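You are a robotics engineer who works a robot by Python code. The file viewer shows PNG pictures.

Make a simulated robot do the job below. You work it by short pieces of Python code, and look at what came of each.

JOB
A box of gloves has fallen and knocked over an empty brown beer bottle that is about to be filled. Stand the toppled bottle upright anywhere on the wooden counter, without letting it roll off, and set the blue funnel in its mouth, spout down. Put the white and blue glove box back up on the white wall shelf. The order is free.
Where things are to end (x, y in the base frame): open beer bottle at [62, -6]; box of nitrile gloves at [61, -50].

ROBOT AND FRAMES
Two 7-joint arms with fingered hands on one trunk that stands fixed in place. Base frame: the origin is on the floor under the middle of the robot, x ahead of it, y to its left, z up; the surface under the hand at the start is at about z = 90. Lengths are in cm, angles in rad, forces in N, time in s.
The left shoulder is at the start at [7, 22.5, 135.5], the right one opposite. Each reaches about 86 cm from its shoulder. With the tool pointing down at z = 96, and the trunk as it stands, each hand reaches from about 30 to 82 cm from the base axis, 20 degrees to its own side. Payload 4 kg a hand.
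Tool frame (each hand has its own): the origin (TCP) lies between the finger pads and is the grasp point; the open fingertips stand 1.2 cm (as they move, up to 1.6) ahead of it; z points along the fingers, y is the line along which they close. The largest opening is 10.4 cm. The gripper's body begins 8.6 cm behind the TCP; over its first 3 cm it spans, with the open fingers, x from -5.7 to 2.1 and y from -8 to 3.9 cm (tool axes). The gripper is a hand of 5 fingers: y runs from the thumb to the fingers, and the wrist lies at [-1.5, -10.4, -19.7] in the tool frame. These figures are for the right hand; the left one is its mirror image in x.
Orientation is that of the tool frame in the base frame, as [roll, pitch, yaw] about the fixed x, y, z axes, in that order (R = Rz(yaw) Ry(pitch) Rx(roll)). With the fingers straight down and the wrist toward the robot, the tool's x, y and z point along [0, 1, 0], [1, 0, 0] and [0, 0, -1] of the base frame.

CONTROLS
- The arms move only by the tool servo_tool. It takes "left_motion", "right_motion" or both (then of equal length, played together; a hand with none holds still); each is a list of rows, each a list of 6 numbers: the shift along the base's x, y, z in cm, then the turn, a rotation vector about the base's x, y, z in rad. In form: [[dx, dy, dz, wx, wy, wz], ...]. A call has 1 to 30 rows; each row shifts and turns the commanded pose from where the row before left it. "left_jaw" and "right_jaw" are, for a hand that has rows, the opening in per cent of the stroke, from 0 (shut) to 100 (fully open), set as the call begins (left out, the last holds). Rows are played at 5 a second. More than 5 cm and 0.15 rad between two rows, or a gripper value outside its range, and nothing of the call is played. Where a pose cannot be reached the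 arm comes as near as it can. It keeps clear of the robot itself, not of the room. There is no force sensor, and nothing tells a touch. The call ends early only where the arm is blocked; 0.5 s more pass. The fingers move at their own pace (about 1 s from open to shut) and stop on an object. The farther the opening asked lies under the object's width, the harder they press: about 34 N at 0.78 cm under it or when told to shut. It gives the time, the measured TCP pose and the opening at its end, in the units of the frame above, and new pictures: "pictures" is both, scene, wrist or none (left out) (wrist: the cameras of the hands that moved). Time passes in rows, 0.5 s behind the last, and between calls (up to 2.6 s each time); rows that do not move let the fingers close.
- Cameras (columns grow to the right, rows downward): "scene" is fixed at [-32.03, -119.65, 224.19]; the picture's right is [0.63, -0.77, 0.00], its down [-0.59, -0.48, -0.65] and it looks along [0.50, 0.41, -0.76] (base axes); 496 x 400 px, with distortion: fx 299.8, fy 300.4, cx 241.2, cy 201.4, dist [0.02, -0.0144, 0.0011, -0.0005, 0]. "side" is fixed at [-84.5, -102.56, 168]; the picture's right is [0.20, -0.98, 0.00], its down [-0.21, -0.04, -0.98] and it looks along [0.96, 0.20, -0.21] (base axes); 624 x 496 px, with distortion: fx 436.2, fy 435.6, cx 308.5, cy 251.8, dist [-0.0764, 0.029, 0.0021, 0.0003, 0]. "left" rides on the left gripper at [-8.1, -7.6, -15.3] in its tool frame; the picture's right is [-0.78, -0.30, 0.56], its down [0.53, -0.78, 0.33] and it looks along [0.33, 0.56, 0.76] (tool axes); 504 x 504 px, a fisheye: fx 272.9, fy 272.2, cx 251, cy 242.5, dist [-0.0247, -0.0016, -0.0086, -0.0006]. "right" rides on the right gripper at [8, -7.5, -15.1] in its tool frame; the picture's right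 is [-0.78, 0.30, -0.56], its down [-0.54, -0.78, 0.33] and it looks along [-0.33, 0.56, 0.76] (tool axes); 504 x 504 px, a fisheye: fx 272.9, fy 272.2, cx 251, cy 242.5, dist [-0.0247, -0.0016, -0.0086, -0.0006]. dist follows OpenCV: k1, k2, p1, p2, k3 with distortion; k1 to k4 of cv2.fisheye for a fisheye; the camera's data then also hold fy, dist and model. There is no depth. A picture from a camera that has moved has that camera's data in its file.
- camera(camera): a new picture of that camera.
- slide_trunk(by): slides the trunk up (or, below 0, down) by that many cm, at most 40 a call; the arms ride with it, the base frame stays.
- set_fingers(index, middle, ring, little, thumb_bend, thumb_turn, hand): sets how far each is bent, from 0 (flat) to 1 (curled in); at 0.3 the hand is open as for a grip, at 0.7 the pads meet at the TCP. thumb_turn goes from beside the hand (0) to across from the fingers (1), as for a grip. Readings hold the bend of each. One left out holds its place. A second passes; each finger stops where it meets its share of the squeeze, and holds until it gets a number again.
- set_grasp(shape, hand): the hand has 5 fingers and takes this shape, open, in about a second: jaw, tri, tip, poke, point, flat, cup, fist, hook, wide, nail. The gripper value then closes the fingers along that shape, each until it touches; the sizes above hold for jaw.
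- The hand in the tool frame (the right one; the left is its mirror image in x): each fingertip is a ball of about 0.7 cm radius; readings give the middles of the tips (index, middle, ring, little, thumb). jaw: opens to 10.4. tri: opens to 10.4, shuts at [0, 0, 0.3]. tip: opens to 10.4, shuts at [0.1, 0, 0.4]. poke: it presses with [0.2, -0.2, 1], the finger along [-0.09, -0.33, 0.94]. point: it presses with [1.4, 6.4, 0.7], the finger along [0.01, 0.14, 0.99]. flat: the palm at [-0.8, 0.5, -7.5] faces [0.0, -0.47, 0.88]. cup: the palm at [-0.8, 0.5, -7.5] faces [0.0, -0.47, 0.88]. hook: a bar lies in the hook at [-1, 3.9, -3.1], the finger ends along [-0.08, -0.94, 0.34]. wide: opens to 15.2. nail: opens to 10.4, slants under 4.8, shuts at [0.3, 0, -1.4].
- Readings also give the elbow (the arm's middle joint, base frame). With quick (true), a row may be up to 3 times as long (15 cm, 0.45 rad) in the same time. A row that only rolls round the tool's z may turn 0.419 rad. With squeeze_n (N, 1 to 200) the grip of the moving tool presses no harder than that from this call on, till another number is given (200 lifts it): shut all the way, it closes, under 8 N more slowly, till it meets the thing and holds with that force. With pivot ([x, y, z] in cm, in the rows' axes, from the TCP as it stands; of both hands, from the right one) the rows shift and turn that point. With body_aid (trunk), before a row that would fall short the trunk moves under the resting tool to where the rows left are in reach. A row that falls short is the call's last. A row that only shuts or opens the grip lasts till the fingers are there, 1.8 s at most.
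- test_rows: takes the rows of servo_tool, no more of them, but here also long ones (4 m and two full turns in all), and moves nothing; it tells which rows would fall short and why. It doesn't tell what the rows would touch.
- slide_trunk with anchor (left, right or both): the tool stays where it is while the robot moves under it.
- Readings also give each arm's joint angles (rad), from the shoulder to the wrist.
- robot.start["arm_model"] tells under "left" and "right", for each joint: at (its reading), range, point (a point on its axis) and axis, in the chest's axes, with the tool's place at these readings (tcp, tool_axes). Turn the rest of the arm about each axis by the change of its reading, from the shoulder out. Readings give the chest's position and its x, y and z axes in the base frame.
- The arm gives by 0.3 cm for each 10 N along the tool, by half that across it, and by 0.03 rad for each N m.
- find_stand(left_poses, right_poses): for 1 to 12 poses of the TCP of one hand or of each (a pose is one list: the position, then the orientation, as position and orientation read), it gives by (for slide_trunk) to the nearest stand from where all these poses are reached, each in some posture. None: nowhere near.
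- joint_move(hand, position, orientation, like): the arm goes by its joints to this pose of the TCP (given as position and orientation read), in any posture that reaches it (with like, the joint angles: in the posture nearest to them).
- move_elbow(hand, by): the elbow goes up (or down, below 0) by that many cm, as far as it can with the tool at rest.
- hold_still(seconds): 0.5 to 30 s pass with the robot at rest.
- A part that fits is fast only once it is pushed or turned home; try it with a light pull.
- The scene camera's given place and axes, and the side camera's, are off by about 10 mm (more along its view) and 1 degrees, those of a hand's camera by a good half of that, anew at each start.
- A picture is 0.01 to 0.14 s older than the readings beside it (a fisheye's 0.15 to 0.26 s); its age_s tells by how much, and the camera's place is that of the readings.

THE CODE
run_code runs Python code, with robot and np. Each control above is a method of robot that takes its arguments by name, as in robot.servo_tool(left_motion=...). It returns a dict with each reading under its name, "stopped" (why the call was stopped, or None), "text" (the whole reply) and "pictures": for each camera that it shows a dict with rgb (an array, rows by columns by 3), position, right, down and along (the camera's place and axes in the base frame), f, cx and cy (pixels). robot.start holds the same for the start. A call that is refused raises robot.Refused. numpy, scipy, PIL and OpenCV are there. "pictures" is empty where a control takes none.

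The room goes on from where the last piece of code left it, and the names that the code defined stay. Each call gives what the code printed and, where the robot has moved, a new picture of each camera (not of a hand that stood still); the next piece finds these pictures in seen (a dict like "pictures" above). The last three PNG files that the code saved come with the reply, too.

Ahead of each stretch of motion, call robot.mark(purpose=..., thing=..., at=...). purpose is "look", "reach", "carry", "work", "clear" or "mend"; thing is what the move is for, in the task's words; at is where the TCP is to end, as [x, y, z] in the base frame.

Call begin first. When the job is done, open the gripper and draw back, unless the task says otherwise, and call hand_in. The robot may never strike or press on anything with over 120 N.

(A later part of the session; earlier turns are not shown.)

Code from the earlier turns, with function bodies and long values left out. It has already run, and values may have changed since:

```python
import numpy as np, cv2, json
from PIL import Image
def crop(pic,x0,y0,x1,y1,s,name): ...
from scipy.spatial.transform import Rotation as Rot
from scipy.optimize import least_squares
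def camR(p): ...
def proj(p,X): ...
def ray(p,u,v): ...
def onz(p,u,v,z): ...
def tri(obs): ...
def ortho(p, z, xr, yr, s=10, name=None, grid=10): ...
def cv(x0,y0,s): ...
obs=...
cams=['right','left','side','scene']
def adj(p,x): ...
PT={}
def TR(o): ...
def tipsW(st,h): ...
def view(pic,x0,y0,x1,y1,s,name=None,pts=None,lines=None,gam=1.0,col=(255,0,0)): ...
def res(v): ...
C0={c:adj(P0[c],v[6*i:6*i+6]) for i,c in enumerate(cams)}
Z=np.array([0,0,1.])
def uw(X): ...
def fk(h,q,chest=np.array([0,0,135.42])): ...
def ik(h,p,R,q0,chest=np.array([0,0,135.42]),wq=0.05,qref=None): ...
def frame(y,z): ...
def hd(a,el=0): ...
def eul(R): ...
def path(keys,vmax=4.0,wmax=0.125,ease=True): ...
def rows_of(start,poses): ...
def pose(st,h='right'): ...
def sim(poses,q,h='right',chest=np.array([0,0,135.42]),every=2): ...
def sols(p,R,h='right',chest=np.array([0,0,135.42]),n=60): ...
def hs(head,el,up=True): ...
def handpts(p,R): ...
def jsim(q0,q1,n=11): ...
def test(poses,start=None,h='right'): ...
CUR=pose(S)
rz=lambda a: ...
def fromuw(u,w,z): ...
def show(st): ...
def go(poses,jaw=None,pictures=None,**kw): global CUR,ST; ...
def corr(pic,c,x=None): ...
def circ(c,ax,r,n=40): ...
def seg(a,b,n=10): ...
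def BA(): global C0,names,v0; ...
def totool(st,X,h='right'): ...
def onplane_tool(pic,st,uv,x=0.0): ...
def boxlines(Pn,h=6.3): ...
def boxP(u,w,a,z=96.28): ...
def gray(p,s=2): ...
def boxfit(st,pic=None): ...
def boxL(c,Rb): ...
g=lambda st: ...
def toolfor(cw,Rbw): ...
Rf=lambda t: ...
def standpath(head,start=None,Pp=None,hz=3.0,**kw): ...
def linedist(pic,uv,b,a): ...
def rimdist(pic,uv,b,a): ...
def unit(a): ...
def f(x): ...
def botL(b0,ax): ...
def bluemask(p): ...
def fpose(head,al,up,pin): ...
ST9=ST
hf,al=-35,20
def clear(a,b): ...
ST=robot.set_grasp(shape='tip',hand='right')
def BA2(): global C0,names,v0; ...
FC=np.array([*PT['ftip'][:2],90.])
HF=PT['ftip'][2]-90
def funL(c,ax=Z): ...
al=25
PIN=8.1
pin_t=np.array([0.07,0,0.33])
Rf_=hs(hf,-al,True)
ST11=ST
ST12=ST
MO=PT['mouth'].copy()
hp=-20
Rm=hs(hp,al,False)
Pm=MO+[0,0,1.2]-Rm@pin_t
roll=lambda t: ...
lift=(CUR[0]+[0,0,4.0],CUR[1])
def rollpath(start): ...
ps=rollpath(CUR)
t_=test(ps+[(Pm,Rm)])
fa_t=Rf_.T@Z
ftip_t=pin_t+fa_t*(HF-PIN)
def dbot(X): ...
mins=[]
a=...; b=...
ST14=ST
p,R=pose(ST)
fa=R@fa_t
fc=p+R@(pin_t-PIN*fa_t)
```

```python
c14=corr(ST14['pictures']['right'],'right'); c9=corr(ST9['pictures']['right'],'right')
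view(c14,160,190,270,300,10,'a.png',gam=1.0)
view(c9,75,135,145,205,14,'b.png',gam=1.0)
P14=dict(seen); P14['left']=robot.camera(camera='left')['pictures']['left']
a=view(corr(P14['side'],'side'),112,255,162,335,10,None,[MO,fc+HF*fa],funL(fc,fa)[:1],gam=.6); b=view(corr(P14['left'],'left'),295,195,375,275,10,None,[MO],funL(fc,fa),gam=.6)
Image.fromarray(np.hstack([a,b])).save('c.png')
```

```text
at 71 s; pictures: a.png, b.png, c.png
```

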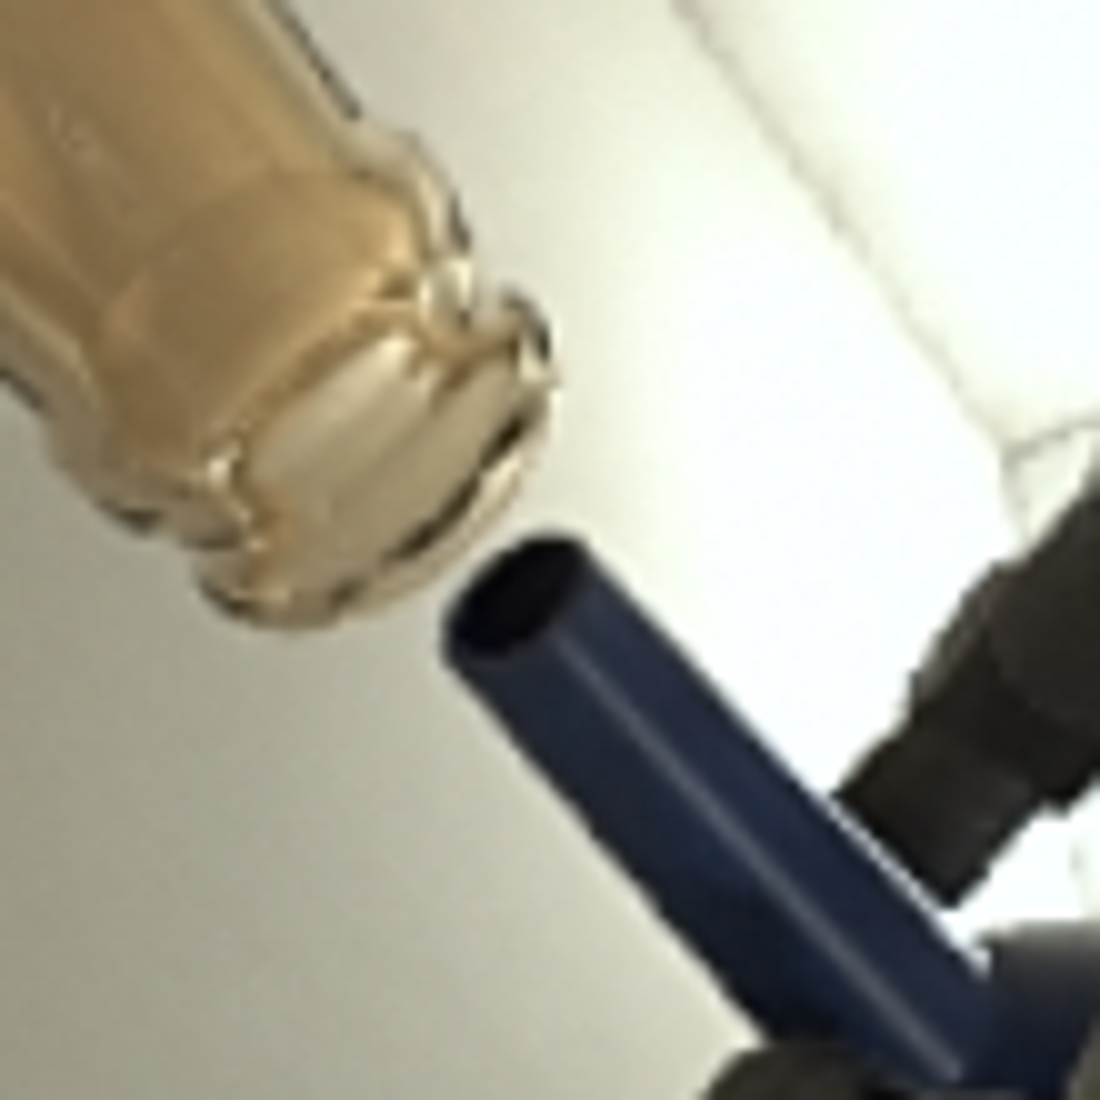

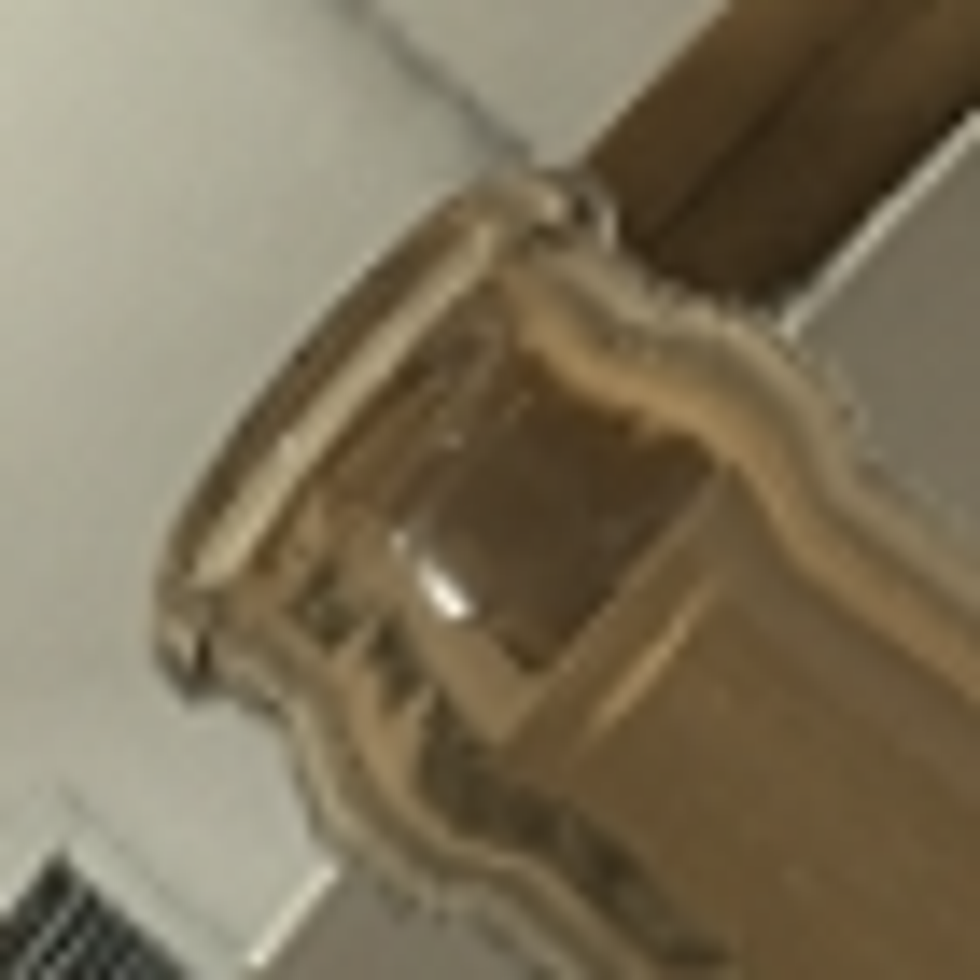

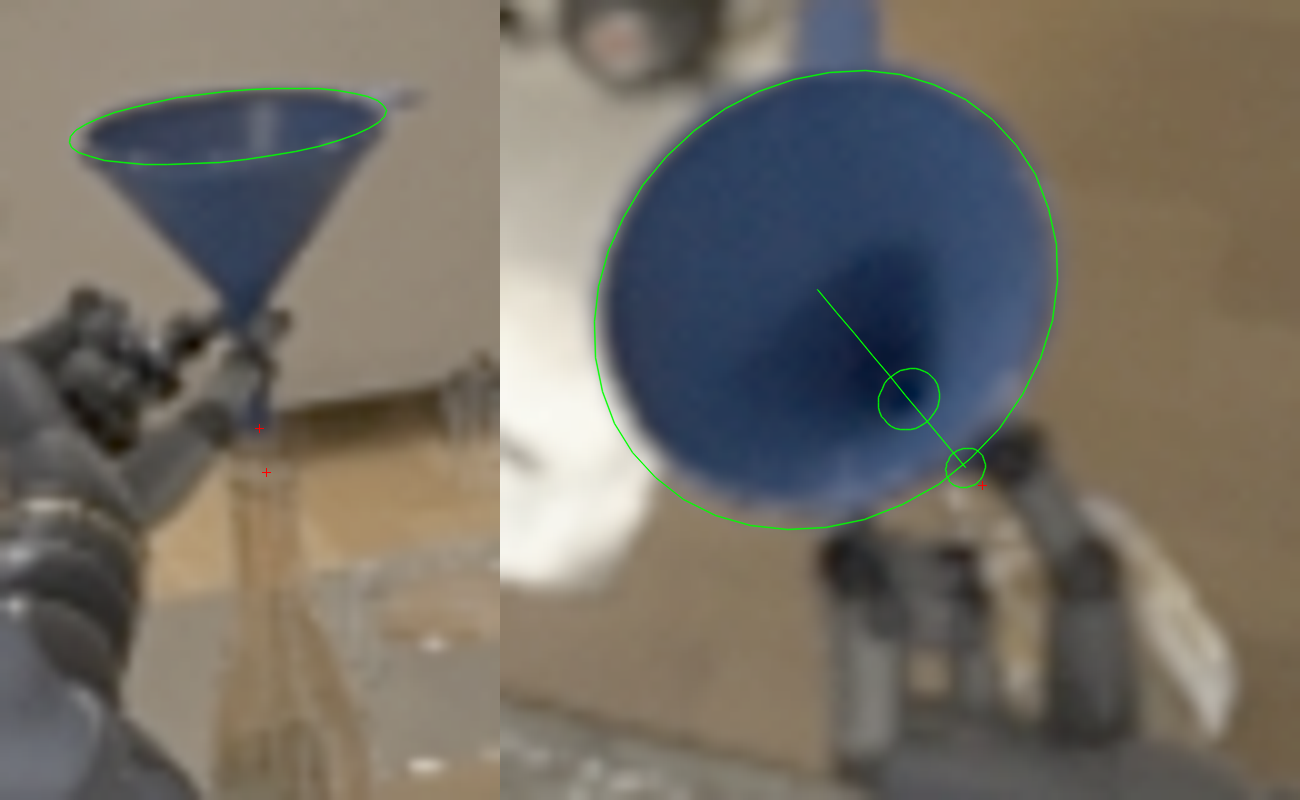

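```python
kA=cv(160,190,10); kB=cv(75,135,14); k14=cv(100,140,4)
X,e=tri([(c14,*kA(370,450)),(c9,*kB(377,432))]); print('bead',X,e)
def width(pic,uv1,uv2,X):
    o,d1=ray(pic,*uv1); o,d2=ray(pic,*uv2); return np.arccos(d1@d2)*np.linalg.norm(X-o)
print('bead width',width(c14,kA(205,595),kA(535,305),X),width(c9,kB(170,680),kB(585,185),X))
X2,e=tri([(c14,*kA(370,450)),(c9,*kB(377,432)),(C0['l10'],*obs['mouth']['l10']),(C0['s10'],*obs['mouth']['s10'])]); print(X2,e)
# funnel: calibrate rim radius/offset on the resting picture, then fit in the hand
c11=corr(ST11['pictures']['right'],'right'); k11=cv(160,190,5)
rim11=[(349,790),(375,880),(450,955),(590,990),(720,965),(830,895),(895,790)]
rim14=[(523,800),(540,890),(600,958),(710,988),(820,968),(910,905),(960,820)]
p,R=pose(ST14)
def f(x):
    Rr=x[0]; c0=np.array([x[1],x[2],90.]); t=x[3:6]; a=unit(np.array([x[6],x[7],-1.])); o=[]
    for uv in rim11: o.append((rimdist(c11,k11(*uv),c0+[0,0,0.15],Z)-Rr)/0.06)
    o+=list((proj(c11,c0+[0,0,HF])-k11(247,325))/0.6)+list((c0-FC)[:2]/0.15)
    for uv in rim14: o.append((rimdist(c14,k14(*uv),t-a*(HF-0.15),a)-Rr)/0.06)
    o+=list((proj(c14,t)-kA(517,603))/0.5)
    o.append(linedist(c14,kA(850,935),t,a)/0.04)
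    pt=(t-a*(HF-PIN)-p)@R; o+=list((pt-[0.07,0,0.28])/[0.25,0.2,0.2])
    return np.array(o)
s=least_squares(f,[5.7,*FC[:2],*(fc+HF*fa),0,0],loss='soft_l1'); print(s.x,s.fun)
TIP=s.x[3:6]; FA=unit(np.array([*s.x[6:8],-1])); print('tip-bead',TIP-X,'axis',FA,'pinch in tool',(TIP-FA*(HF-PIN)-p)@R)
```

```text
bead [ 61.58  -5.96 112.25] [array([-2.4, -0. ]), array([-2.4,  0.6])]
bead width 2.6308861421409824 2.602816045849518
[ 61.84  -5.88 112.34] [array([-3. , -0.8]), array([-2.1, -1.1]), array([0.1, 0.2]), array([-0.1,  0. ])]
[  5.96  47.46 -51.13  61.7   -5.77 114.03  -0.01   0.01] [ 1.62  1.12 -0.96 -2.55 -0.86  1.38 -0.29 -2.37 -1.58  0.07 -1.99 -0.15  0.45  0.22 -0.94  0.54  0.9  -1.23  0.42 -0.3   3.68  0.36  0.41 -0.32]
tip-bead [0.12 0.19 1.78] axis [-0.01  0.01 -1.  ] pinch in tool [0.16 0.08 0.22]
at 71 s; pictures: none, as the robot has not moved
```

```python
tip_t=(TIP-p)@R; fa_t2=FA@R; BEAD=X.copy()
P1_=CUR[0]+[0.03,-0.15,0]
robot.mark(purpose='carry',thing='blue funnel',at=(P1_+[0,0,-4.7]).tolist())
go([(P1_+[0,0,-0.5],CUR[1]),(P1_+[0,0,-1.2],CUR[1]),(P1_+[0,0,-1.9],CUR[1]),(P1_+[0,0,-2.6],CUR[1])],pictures='wrist'); show(ST); ST15=ST
p,R=pose(ST); t=p+R@tip_t; print('tip',t,t-BEAD)
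c15=corr(ST['pictures']['right'],'right')
view(c15,160,200,290,330,8,'a.png',None,[circ(t,R@fa_t2,0.57),circ(BEAD+[0,0,.12],Z,1.31)],gam=.9);
```

```text
err [-0.15  0.04 -0.09] [ 0.05 -0.23  0.2 ] gap 1.42 stopped None
t 72.3 stopped None
  position [61.51, -5.92, 116.06]
  orientation [0.005, 1.131, -0.341]
  finger_gap 1.42
  bend [0.65, 1.0, 1.0, 1.0, 0.65, 1.0]
  fingertips [[0.02, 1.42, 0.39], [-0.95, -0.2, -5.94], [-2.47, -0.48, -6.57], [-3.66, -0.6, -7.03], [-0.01, -1.37, 0.24]]
  joint angles [0.356, 0.333, -0.827, 1.726, -1.532, -0.518, 0.052]
  elbow [19.3, -31.99, 106.21]
  chest [-0.14, -0.01, 135.47]
tip [ 61.74  -5.89 111.64] [ 0.15  0.06 -0.61]
at 72 s; pictures: scene, right, side, a.png
```

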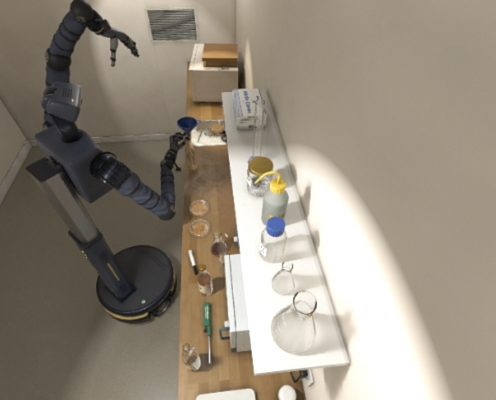

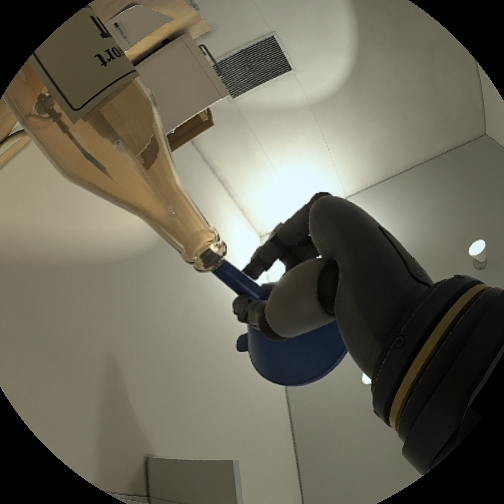

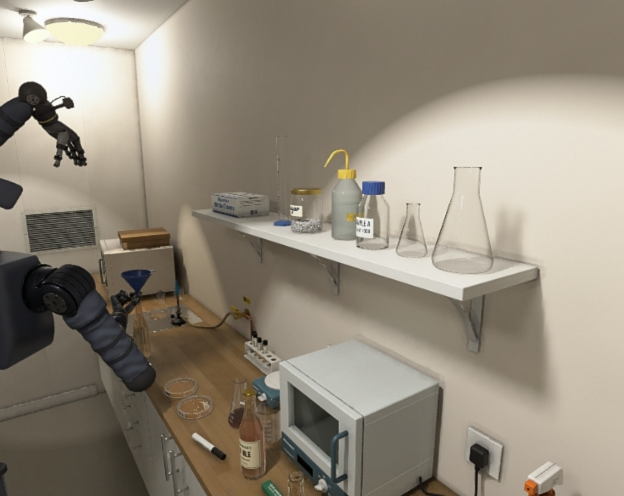

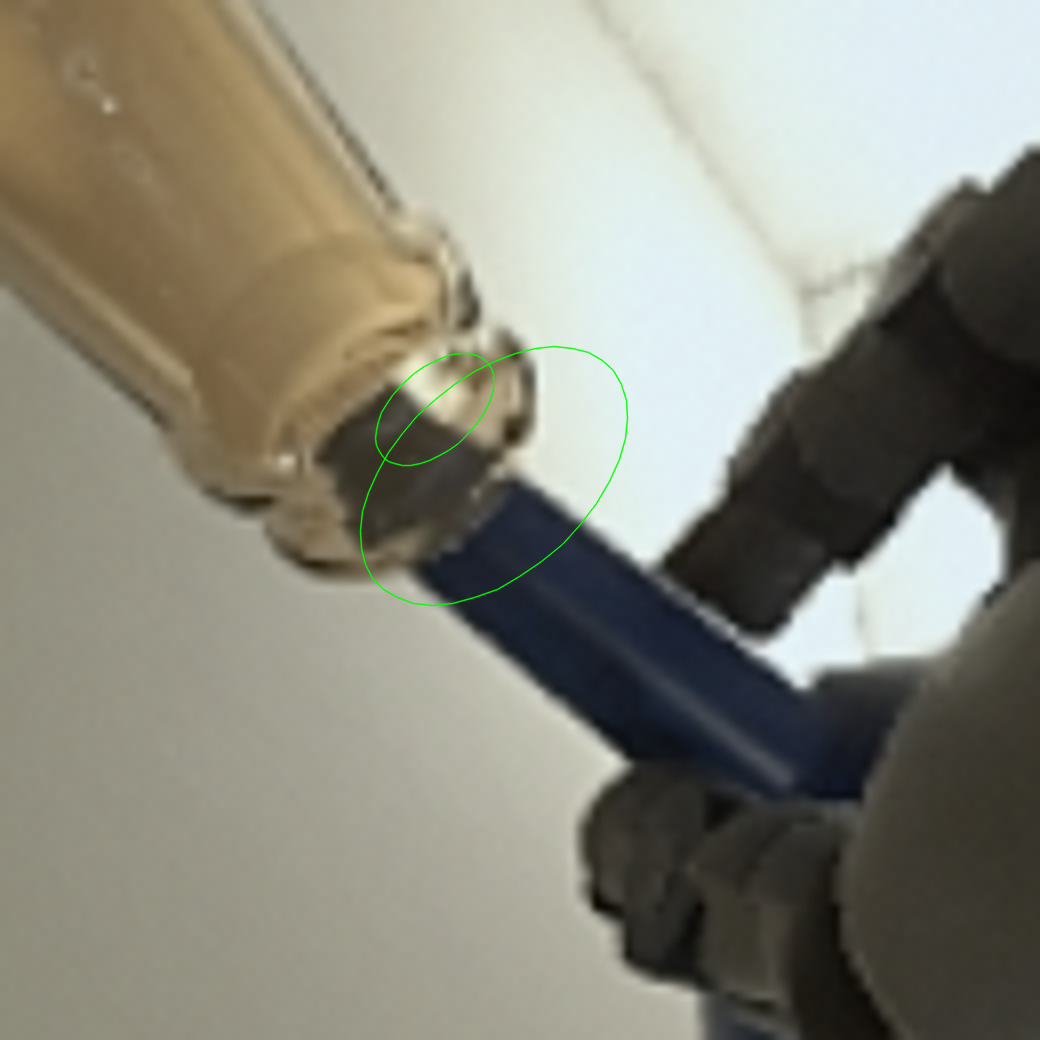

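```python
P15={k:robot.camera(camera=k)['pictures'][k] for k in cams}; C15={k:corr(P15[k],k) for k in cams}
bl=botL(np.array([61.75,-5.93,90.]),Z)
a=view(c14,0,0,360,400,2,None,None,bl,gam=.8); b=view(C15['right'],0,0,360,400,2,None,None,bl,gam=.8)
Image.fromarray(np.hstack([a,b])).save('a.png')
a=view(corr(P14['side'],'side'),112,255,162,345,10,None,[MO],gam=.6); b=view(C15['side'],112,255,162,345,10,None,[MO],gam=.6)
Image.fromarray(np.hstack([a,b])).save('b.png')
a=view(corr(P14['left'],'left'),295,195,375,285,8,None,[MO],gam=.6); b=view(C15['left'],295,195,375,285,8,None,[MO],gam=.6)
a2=view(corr(P14['scene'],'scene'),160,105,224,165,10,None,[MO],gam=.8); b2=view(C15['scene'],160,105,224,165,10,None,[MO],gam=.8)
Image.fromarray(np.vstack([np.hstack([a,b]),np.hstack([a2,b2])])).save('c.png')
```

```text
at 73 s; pictures: a.png, b.png, c.png
```

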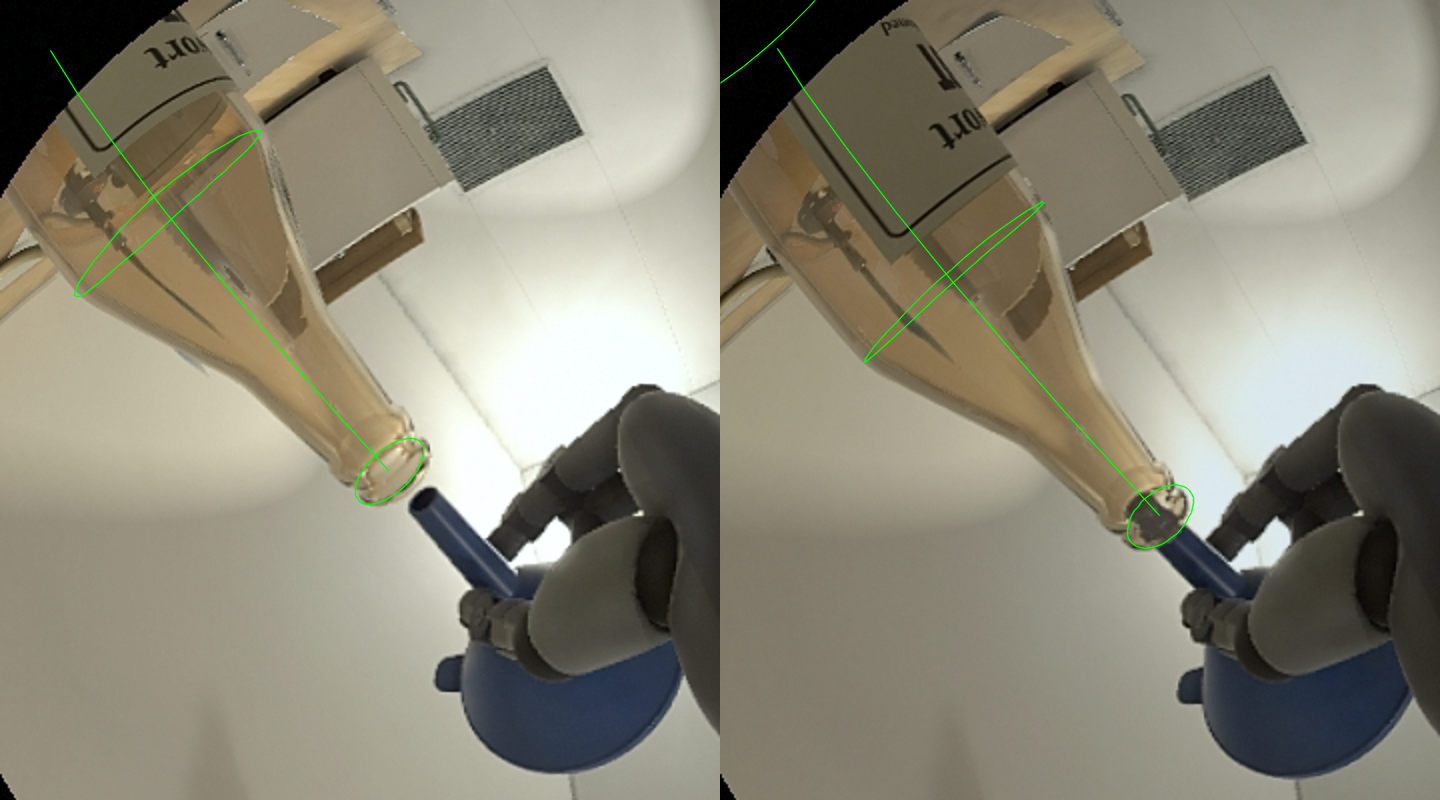

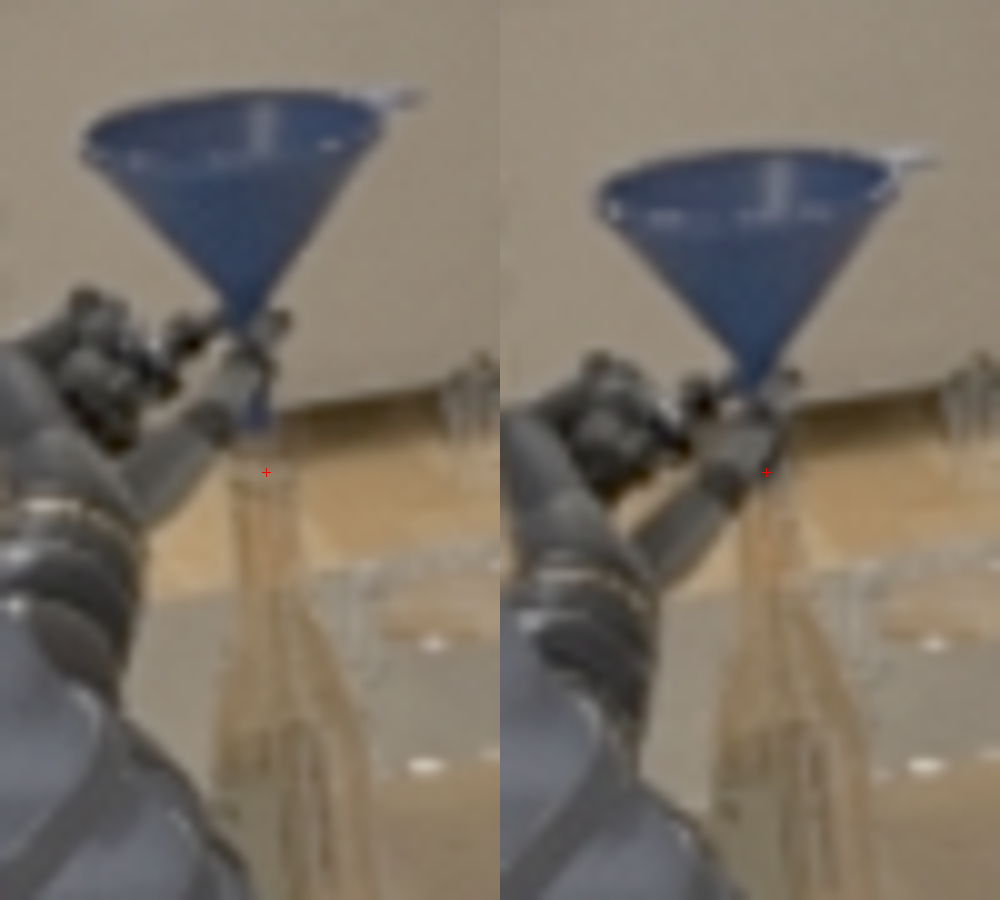

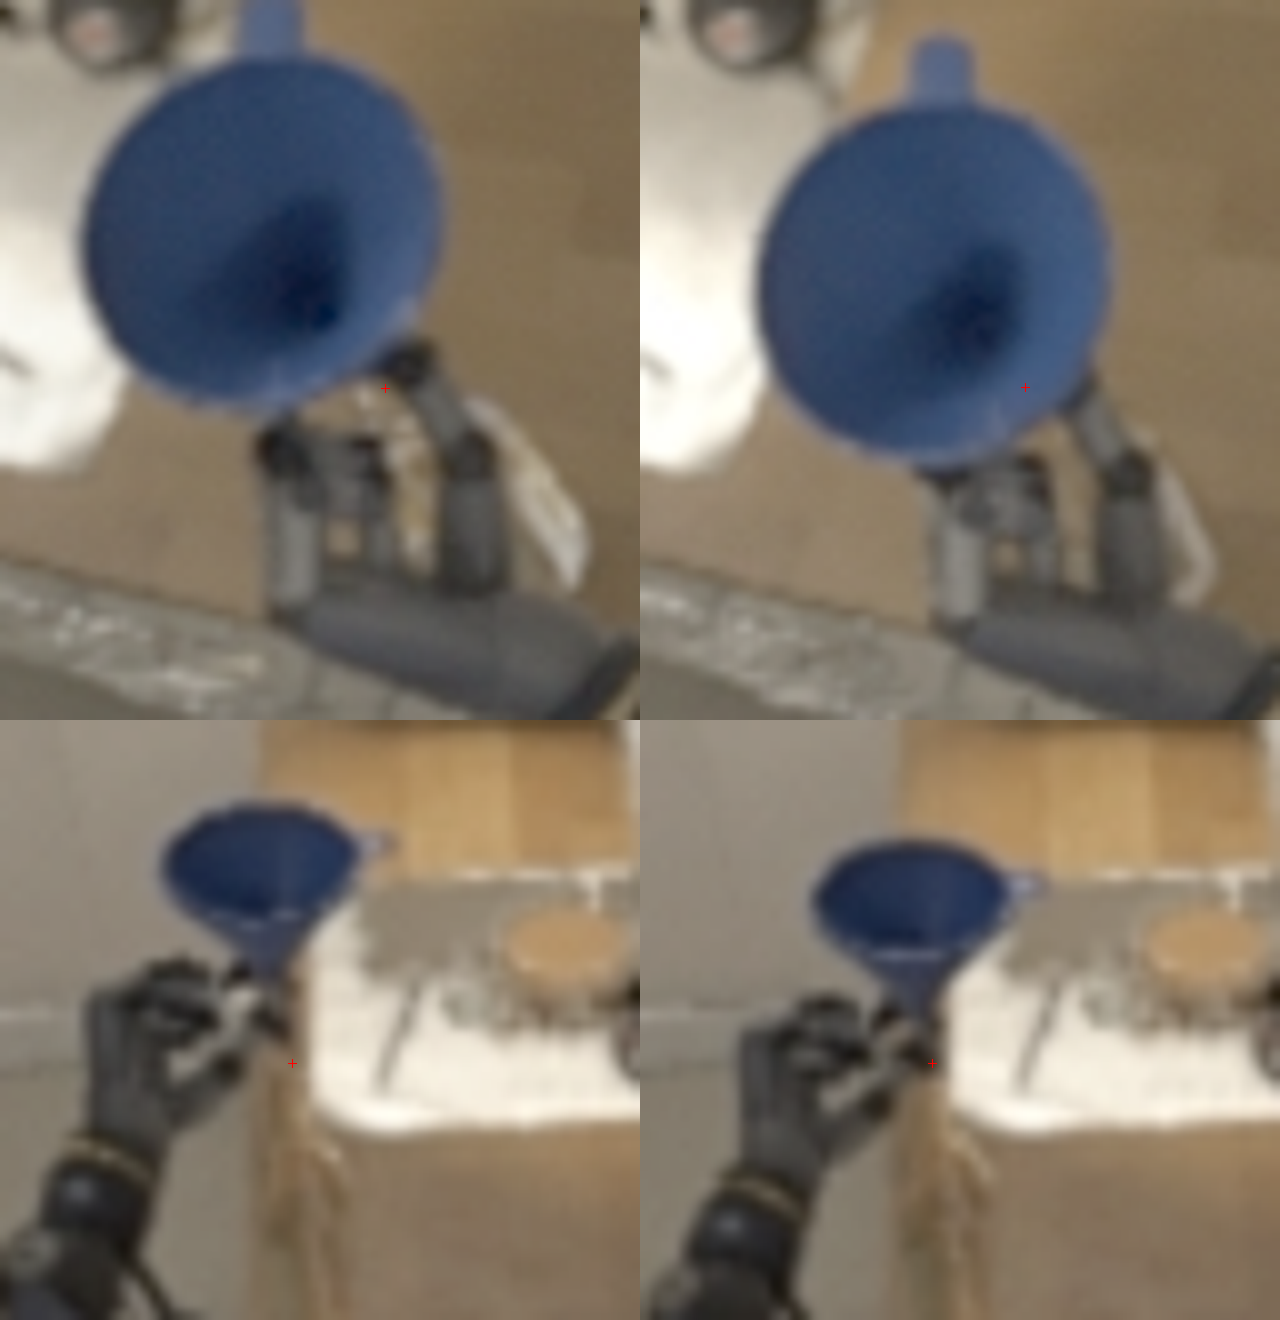

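```python
view(C15['right'],180,220,280,320,11,'a.png',gam=.7)
view(C15['right'],180,220,360,400,6,'b.png',gam=.6)
```

```text
at 73 s; pictures: a.png, b.png
```

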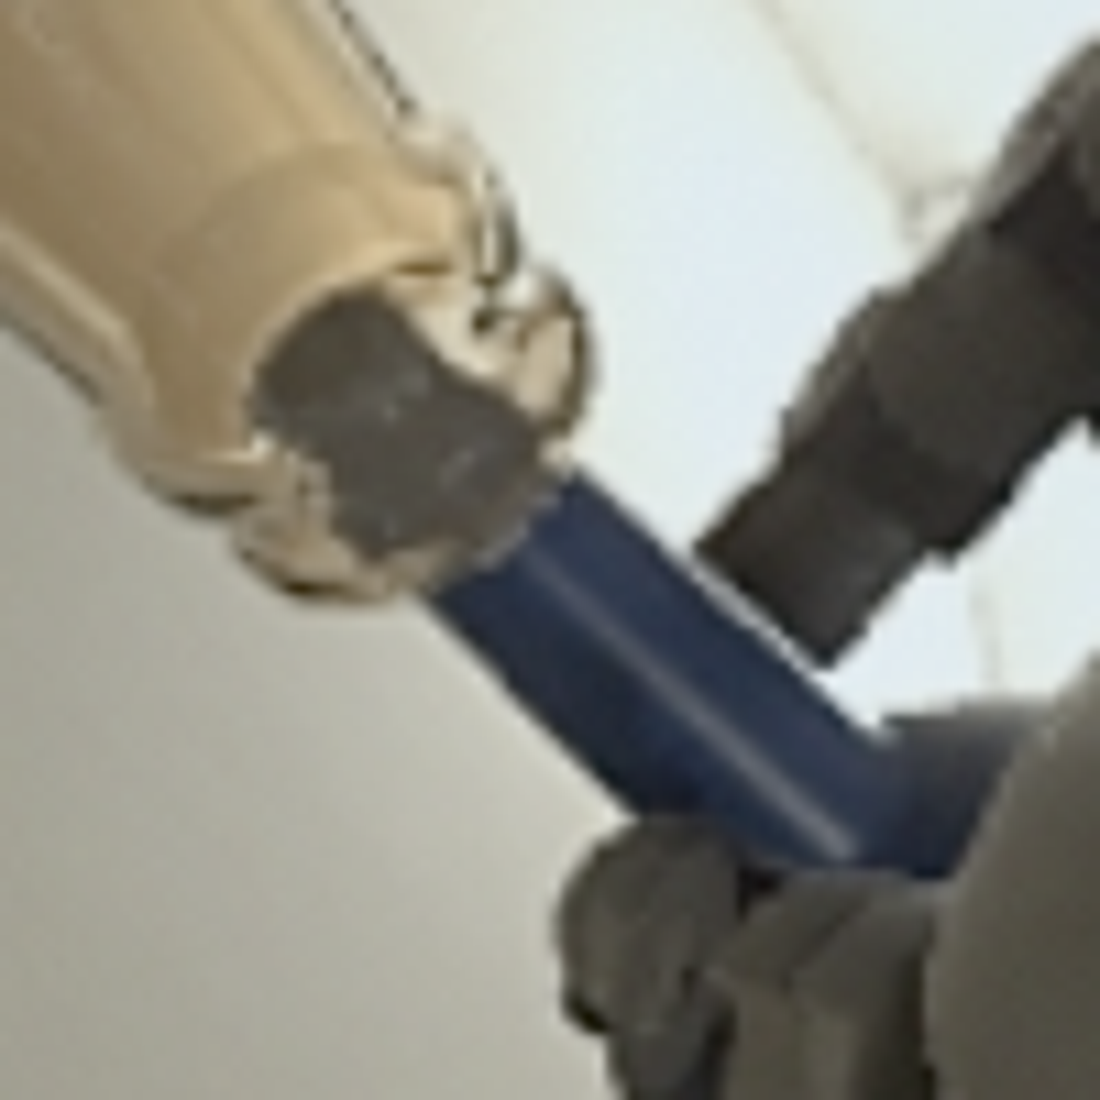

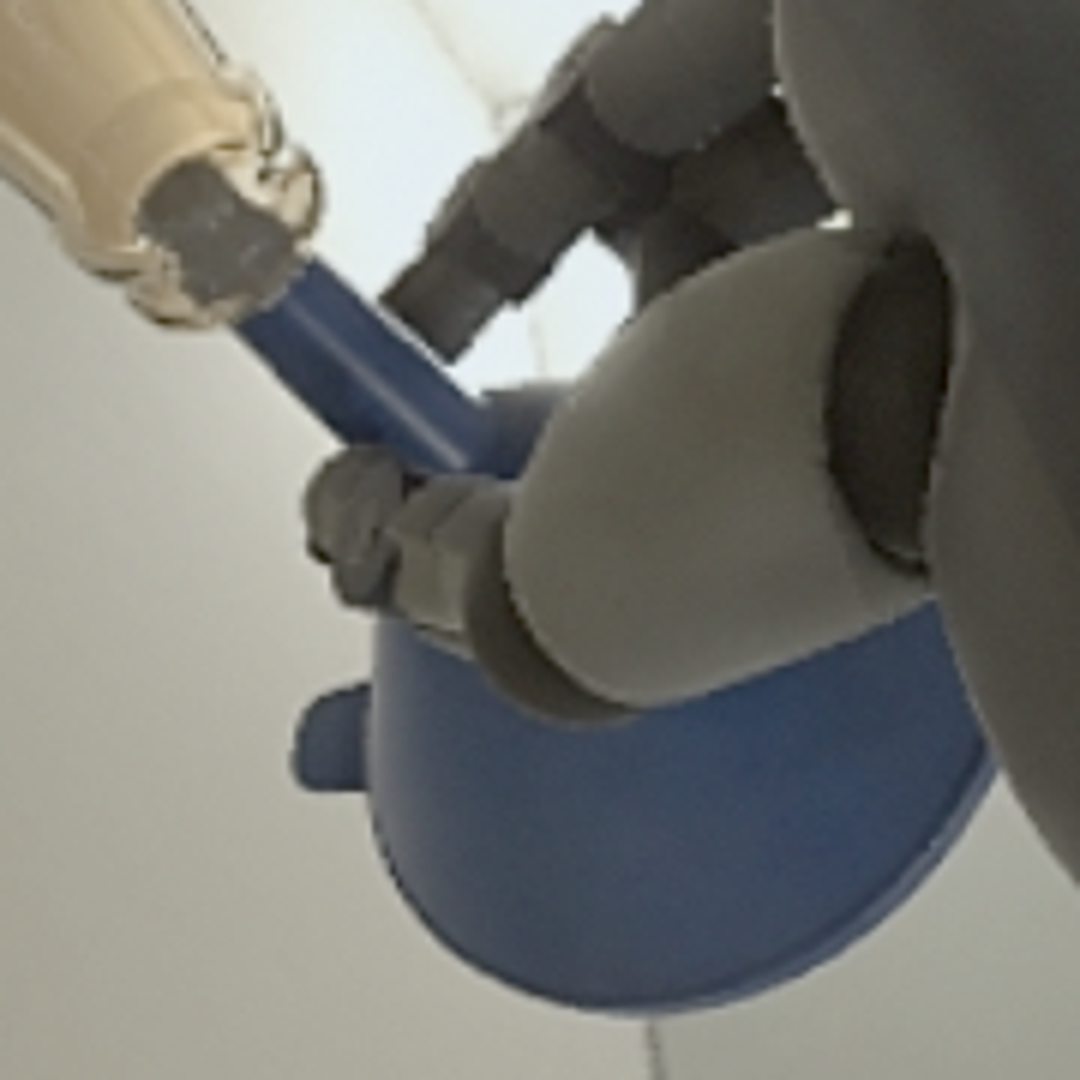

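```python
kE=cv(180,220,11); kF=cv(180,220,6); kL=cv(295,195,8); kS=cv(112,255,10)
p,R=pose(ST15)
rimR=[(372,820),(420,925),(520,992),(650,1017),(790,980),(910,890),(990,780)]
rimL=[(757-640,290),(790-640,390),(900-640,462),(1030-640,432),(1100-640,340),(1111-640,260),(1075-640,160),(1000-640,108),(860-640,120),(785-640,190)]
rimL14=[(82,240),(115,340),(230,408),(350,378),(432,280),(443,205),(405,105),(340,60),(190,70),(112,140)]
cL14=corr(P14['left'],'left'); cS14=corr(P14['side'],'side')
offL=np.array([0.,0.])
def f(x):
    t=x[0:3]; a=unit(np.array([x[3],x[4],-1.])); o=[]; d=x[5:7]; RL=x[7]
    for uv in rimR: o.append((rimdist(C15['right'],kF(*uv),t-a*(HF-0.15),a)-5.96)/0.06)
    for uv in [(502,535),(760,770)]: o.append(linedist(C15['right'],kE(*uv),t,a)/0.04)
    for uv in rimL: o.append((rimdist(C15['left'],np.array(kL(*uv))+d,t-a*(HF-0.15),a)-RL)/0.08)
    for uv in rimL14: o.append((rimdist(cL14,np.array(kL(*uv))+d,TIP-FA*(HF-0.15),FA)-RL)/0.08)
    pt=(t-a*(HF-PIN)-p)@R; o+=list((pt-[0.16,0.08,0.22])/[0.3,0.2,0.2])
    return np.array(o)
s=least_squares(f,[*t,0,0,0,0,5.8],loss='soft_l1'); print(s.x,s.fun)
T15=s.x[:3]; A15=unit(np.array([*s.x[3:5],-1])); print('tip',T15,'axis',A15,'tilt',np.degrees(np.arccos(-A15[2])),'pinch',T15-A15*(HF-PIN),(T15-A15*(HF-PIN)-p)@R)
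print('at mouth level',T15-A15*((112.4-T15[2])/-A15[2]))
for nm,pic,uv in [('before',c14,kA(370,450)),('now',C15['right'],kE(405,420))]:
    o,d=ray(pic,*uv); print(nm,'bead on ray', o+d*((BEAD-o)@d), 'width',width(pic,*((kA(205,595),kA(535,305)) if nm=='before' else (kE(245,565),kE(568,275))),BEAD))
```

```text
[ 62.37  -6.08 111.58   0.1   -0.02  -0.19   1.17   5.69] [ 0.35  0.79 -0.6   0.88  1.1  -0.05 -0.52  0.17  0.2  -0.07 -1.71  0.17  1.27 -0.17 -1.62 -1.43 -1.17  0.47  0.96 -1.3  -3.95 -0.21  2.23  2.28
  0.45 -0.53 -0.18  2.54  2.09  0.45 -0.01  0.43]
tip [ 62.37  -6.08 111.58] axis [ 0.1  -0.02 -0.99] tilt 6.067952794506475 pinch [ 61.92  -5.98 115.92] [0.3  0.08 0.31]
at mouth level [ 62.28  -6.06 112.4 ]
before bead on ray [ 61.5   -5.87 112.34] width 2.6308861421409824
now bead on ray [ 61.71  -6.11 112.14] width 2.601048421992596
at 73 s; pictures: none, as the robot has not moved
```

```python
P2_=CUR[0].copy(); d=np.array([0.12,-0.1,-2.1])
robot.mark(purpose='carry',thing='blue funnel',at=(P2_+d).tolist())
go([(P2_+d*k,CUR[1]) for k in (0.17,0.38,0.6,0.82,1.0)],pictures='wrist'); show(ST); ST16=ST
c16=corr(robot.camera(camera='right')['pictures']['right'],'right')
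bl=botL(np.array([61.9,-6.05,90.]),Z)
view(c16,40,60,370,400,3,'a.png',None,bl,gam=.7)
view(c16,195,230,295,330,10,'b.png',gam=.7);
```

```text
err [-0.11 -0.14 -0.03] [ 0.09 -0.12  0.2 ] gap 1.42 stopped None
t 73.9 stopped None
  position [61.67, -6.2, 114.02]
  orientation [0.005, 1.133, -0.341]
  finger_gap 1.42
  bend [0.65, 1.0, 1.0, 1.0, 0.65, 1.0]
  fingertips [[0.02, 1.42, 0.39], [-0.95, -0.2, -5.94], [-2.47, -0.48, -6.57], [-3.66, -0.6, -7.03], [0.05, -1.32, 0.22]]
  joint angles [0.36, 0.344, -0.86, 1.669, -1.63, -0.552, 0.173]
  elbow [19.23, -32.05, 106.26]
  chest [-0.16, 0.01, 135.49]
at 74 s; pictures: scene, right, side, a.png, b.png
```

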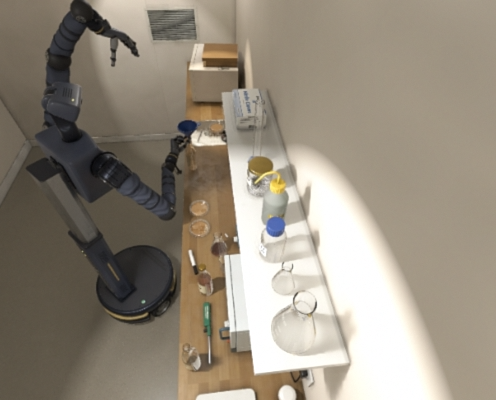

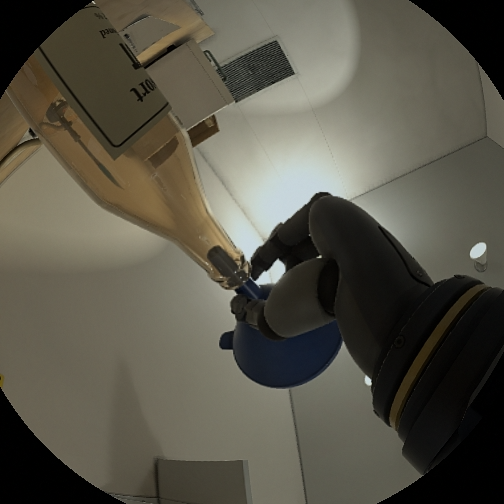

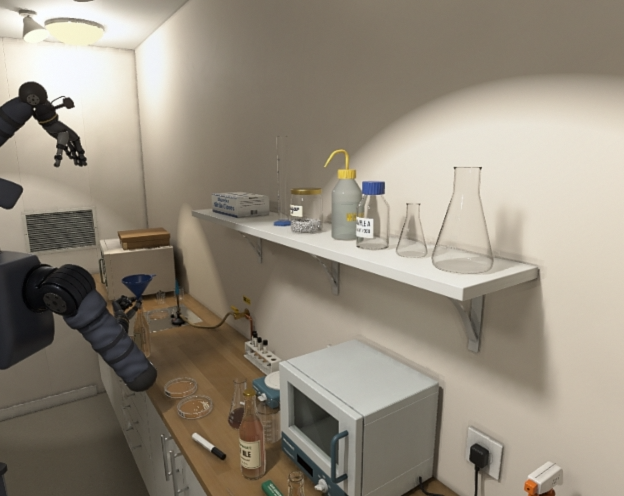

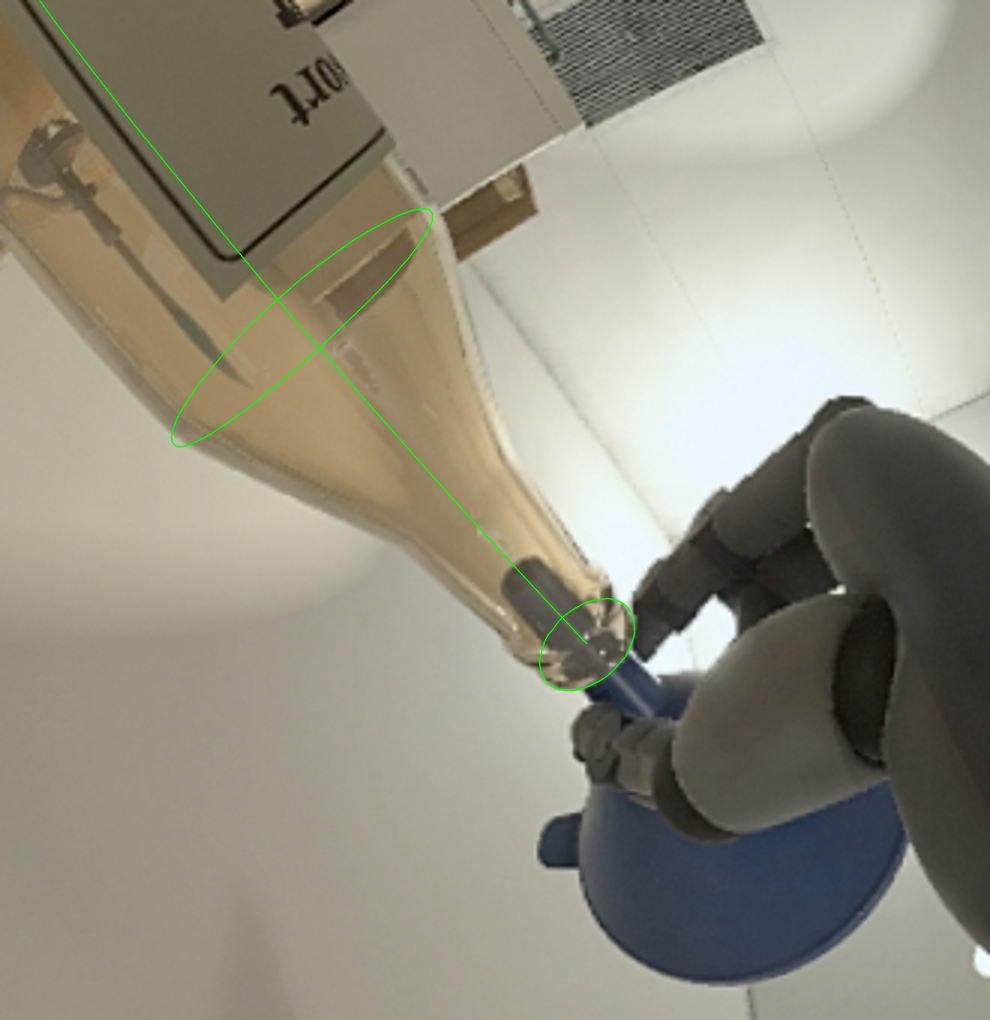

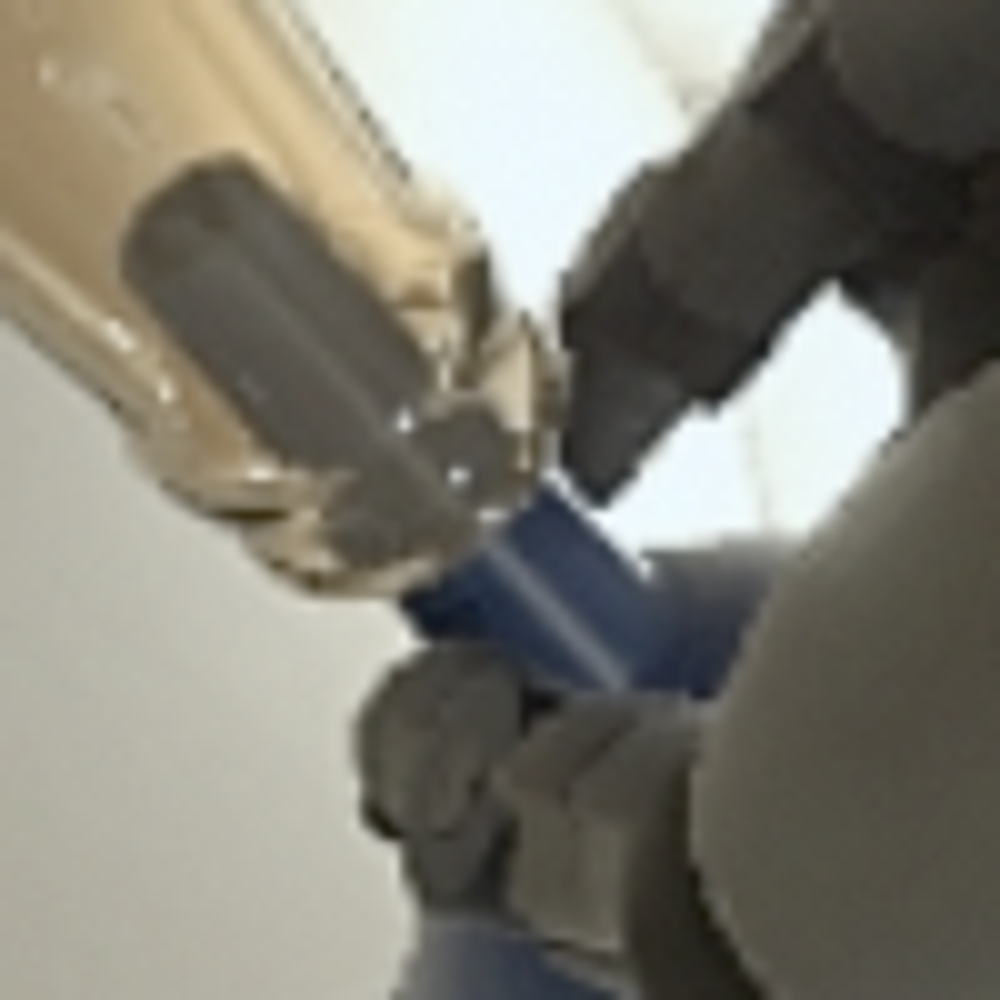

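```python
robot.mark(purpose='clear',thing='blue funnel',at=(CUR[0]-14*hd(hp)).tolist())
go([CUR],jaw=62,pictures='wrist'); show(ST); ST17=ST
c17=corr(robot.camera(camera='right')['pictures']['right'],'right')
view(c17,40,60,370,400,3,'a.png',tipsW(ST,'right'),bl,gam=.7)
view(corr(robot.camera(camera='side')['pictures']['side'],'side'),105,255,175,365,9,'b.png',gam=.6);
```

```text
err [-0.08 -0.15 -0.05] [ 0.09 -0.12  0.2 ] gap 6.48 stopped None
t 75.6 stopped None
  position [61.7, -6.21, 114.0]
  orientation [0.005, 1.133, -0.341]
  finger_gap 6.48
  bend [0.45, 0.93, 0.95, 0.96, 0.45, 1.0]
  fingertips [[-0.02, 3.84, 0.4], [-0.87, -0.26, -4.7], [-2.5, -0.73, -5.57], [-3.62, -0.85, -6.31], [0.01, -3.97, 0.34]]
  joint angles [0.36, 0.344, -0.86, 1.669, -1.63, -0.552, 0.175]
  elbow [19.23, -32.05, 106.26]
  chest [-0.14, 0.0, 135.49]
at 76 s; pictures: scene, right, side, a.png, b.png
```

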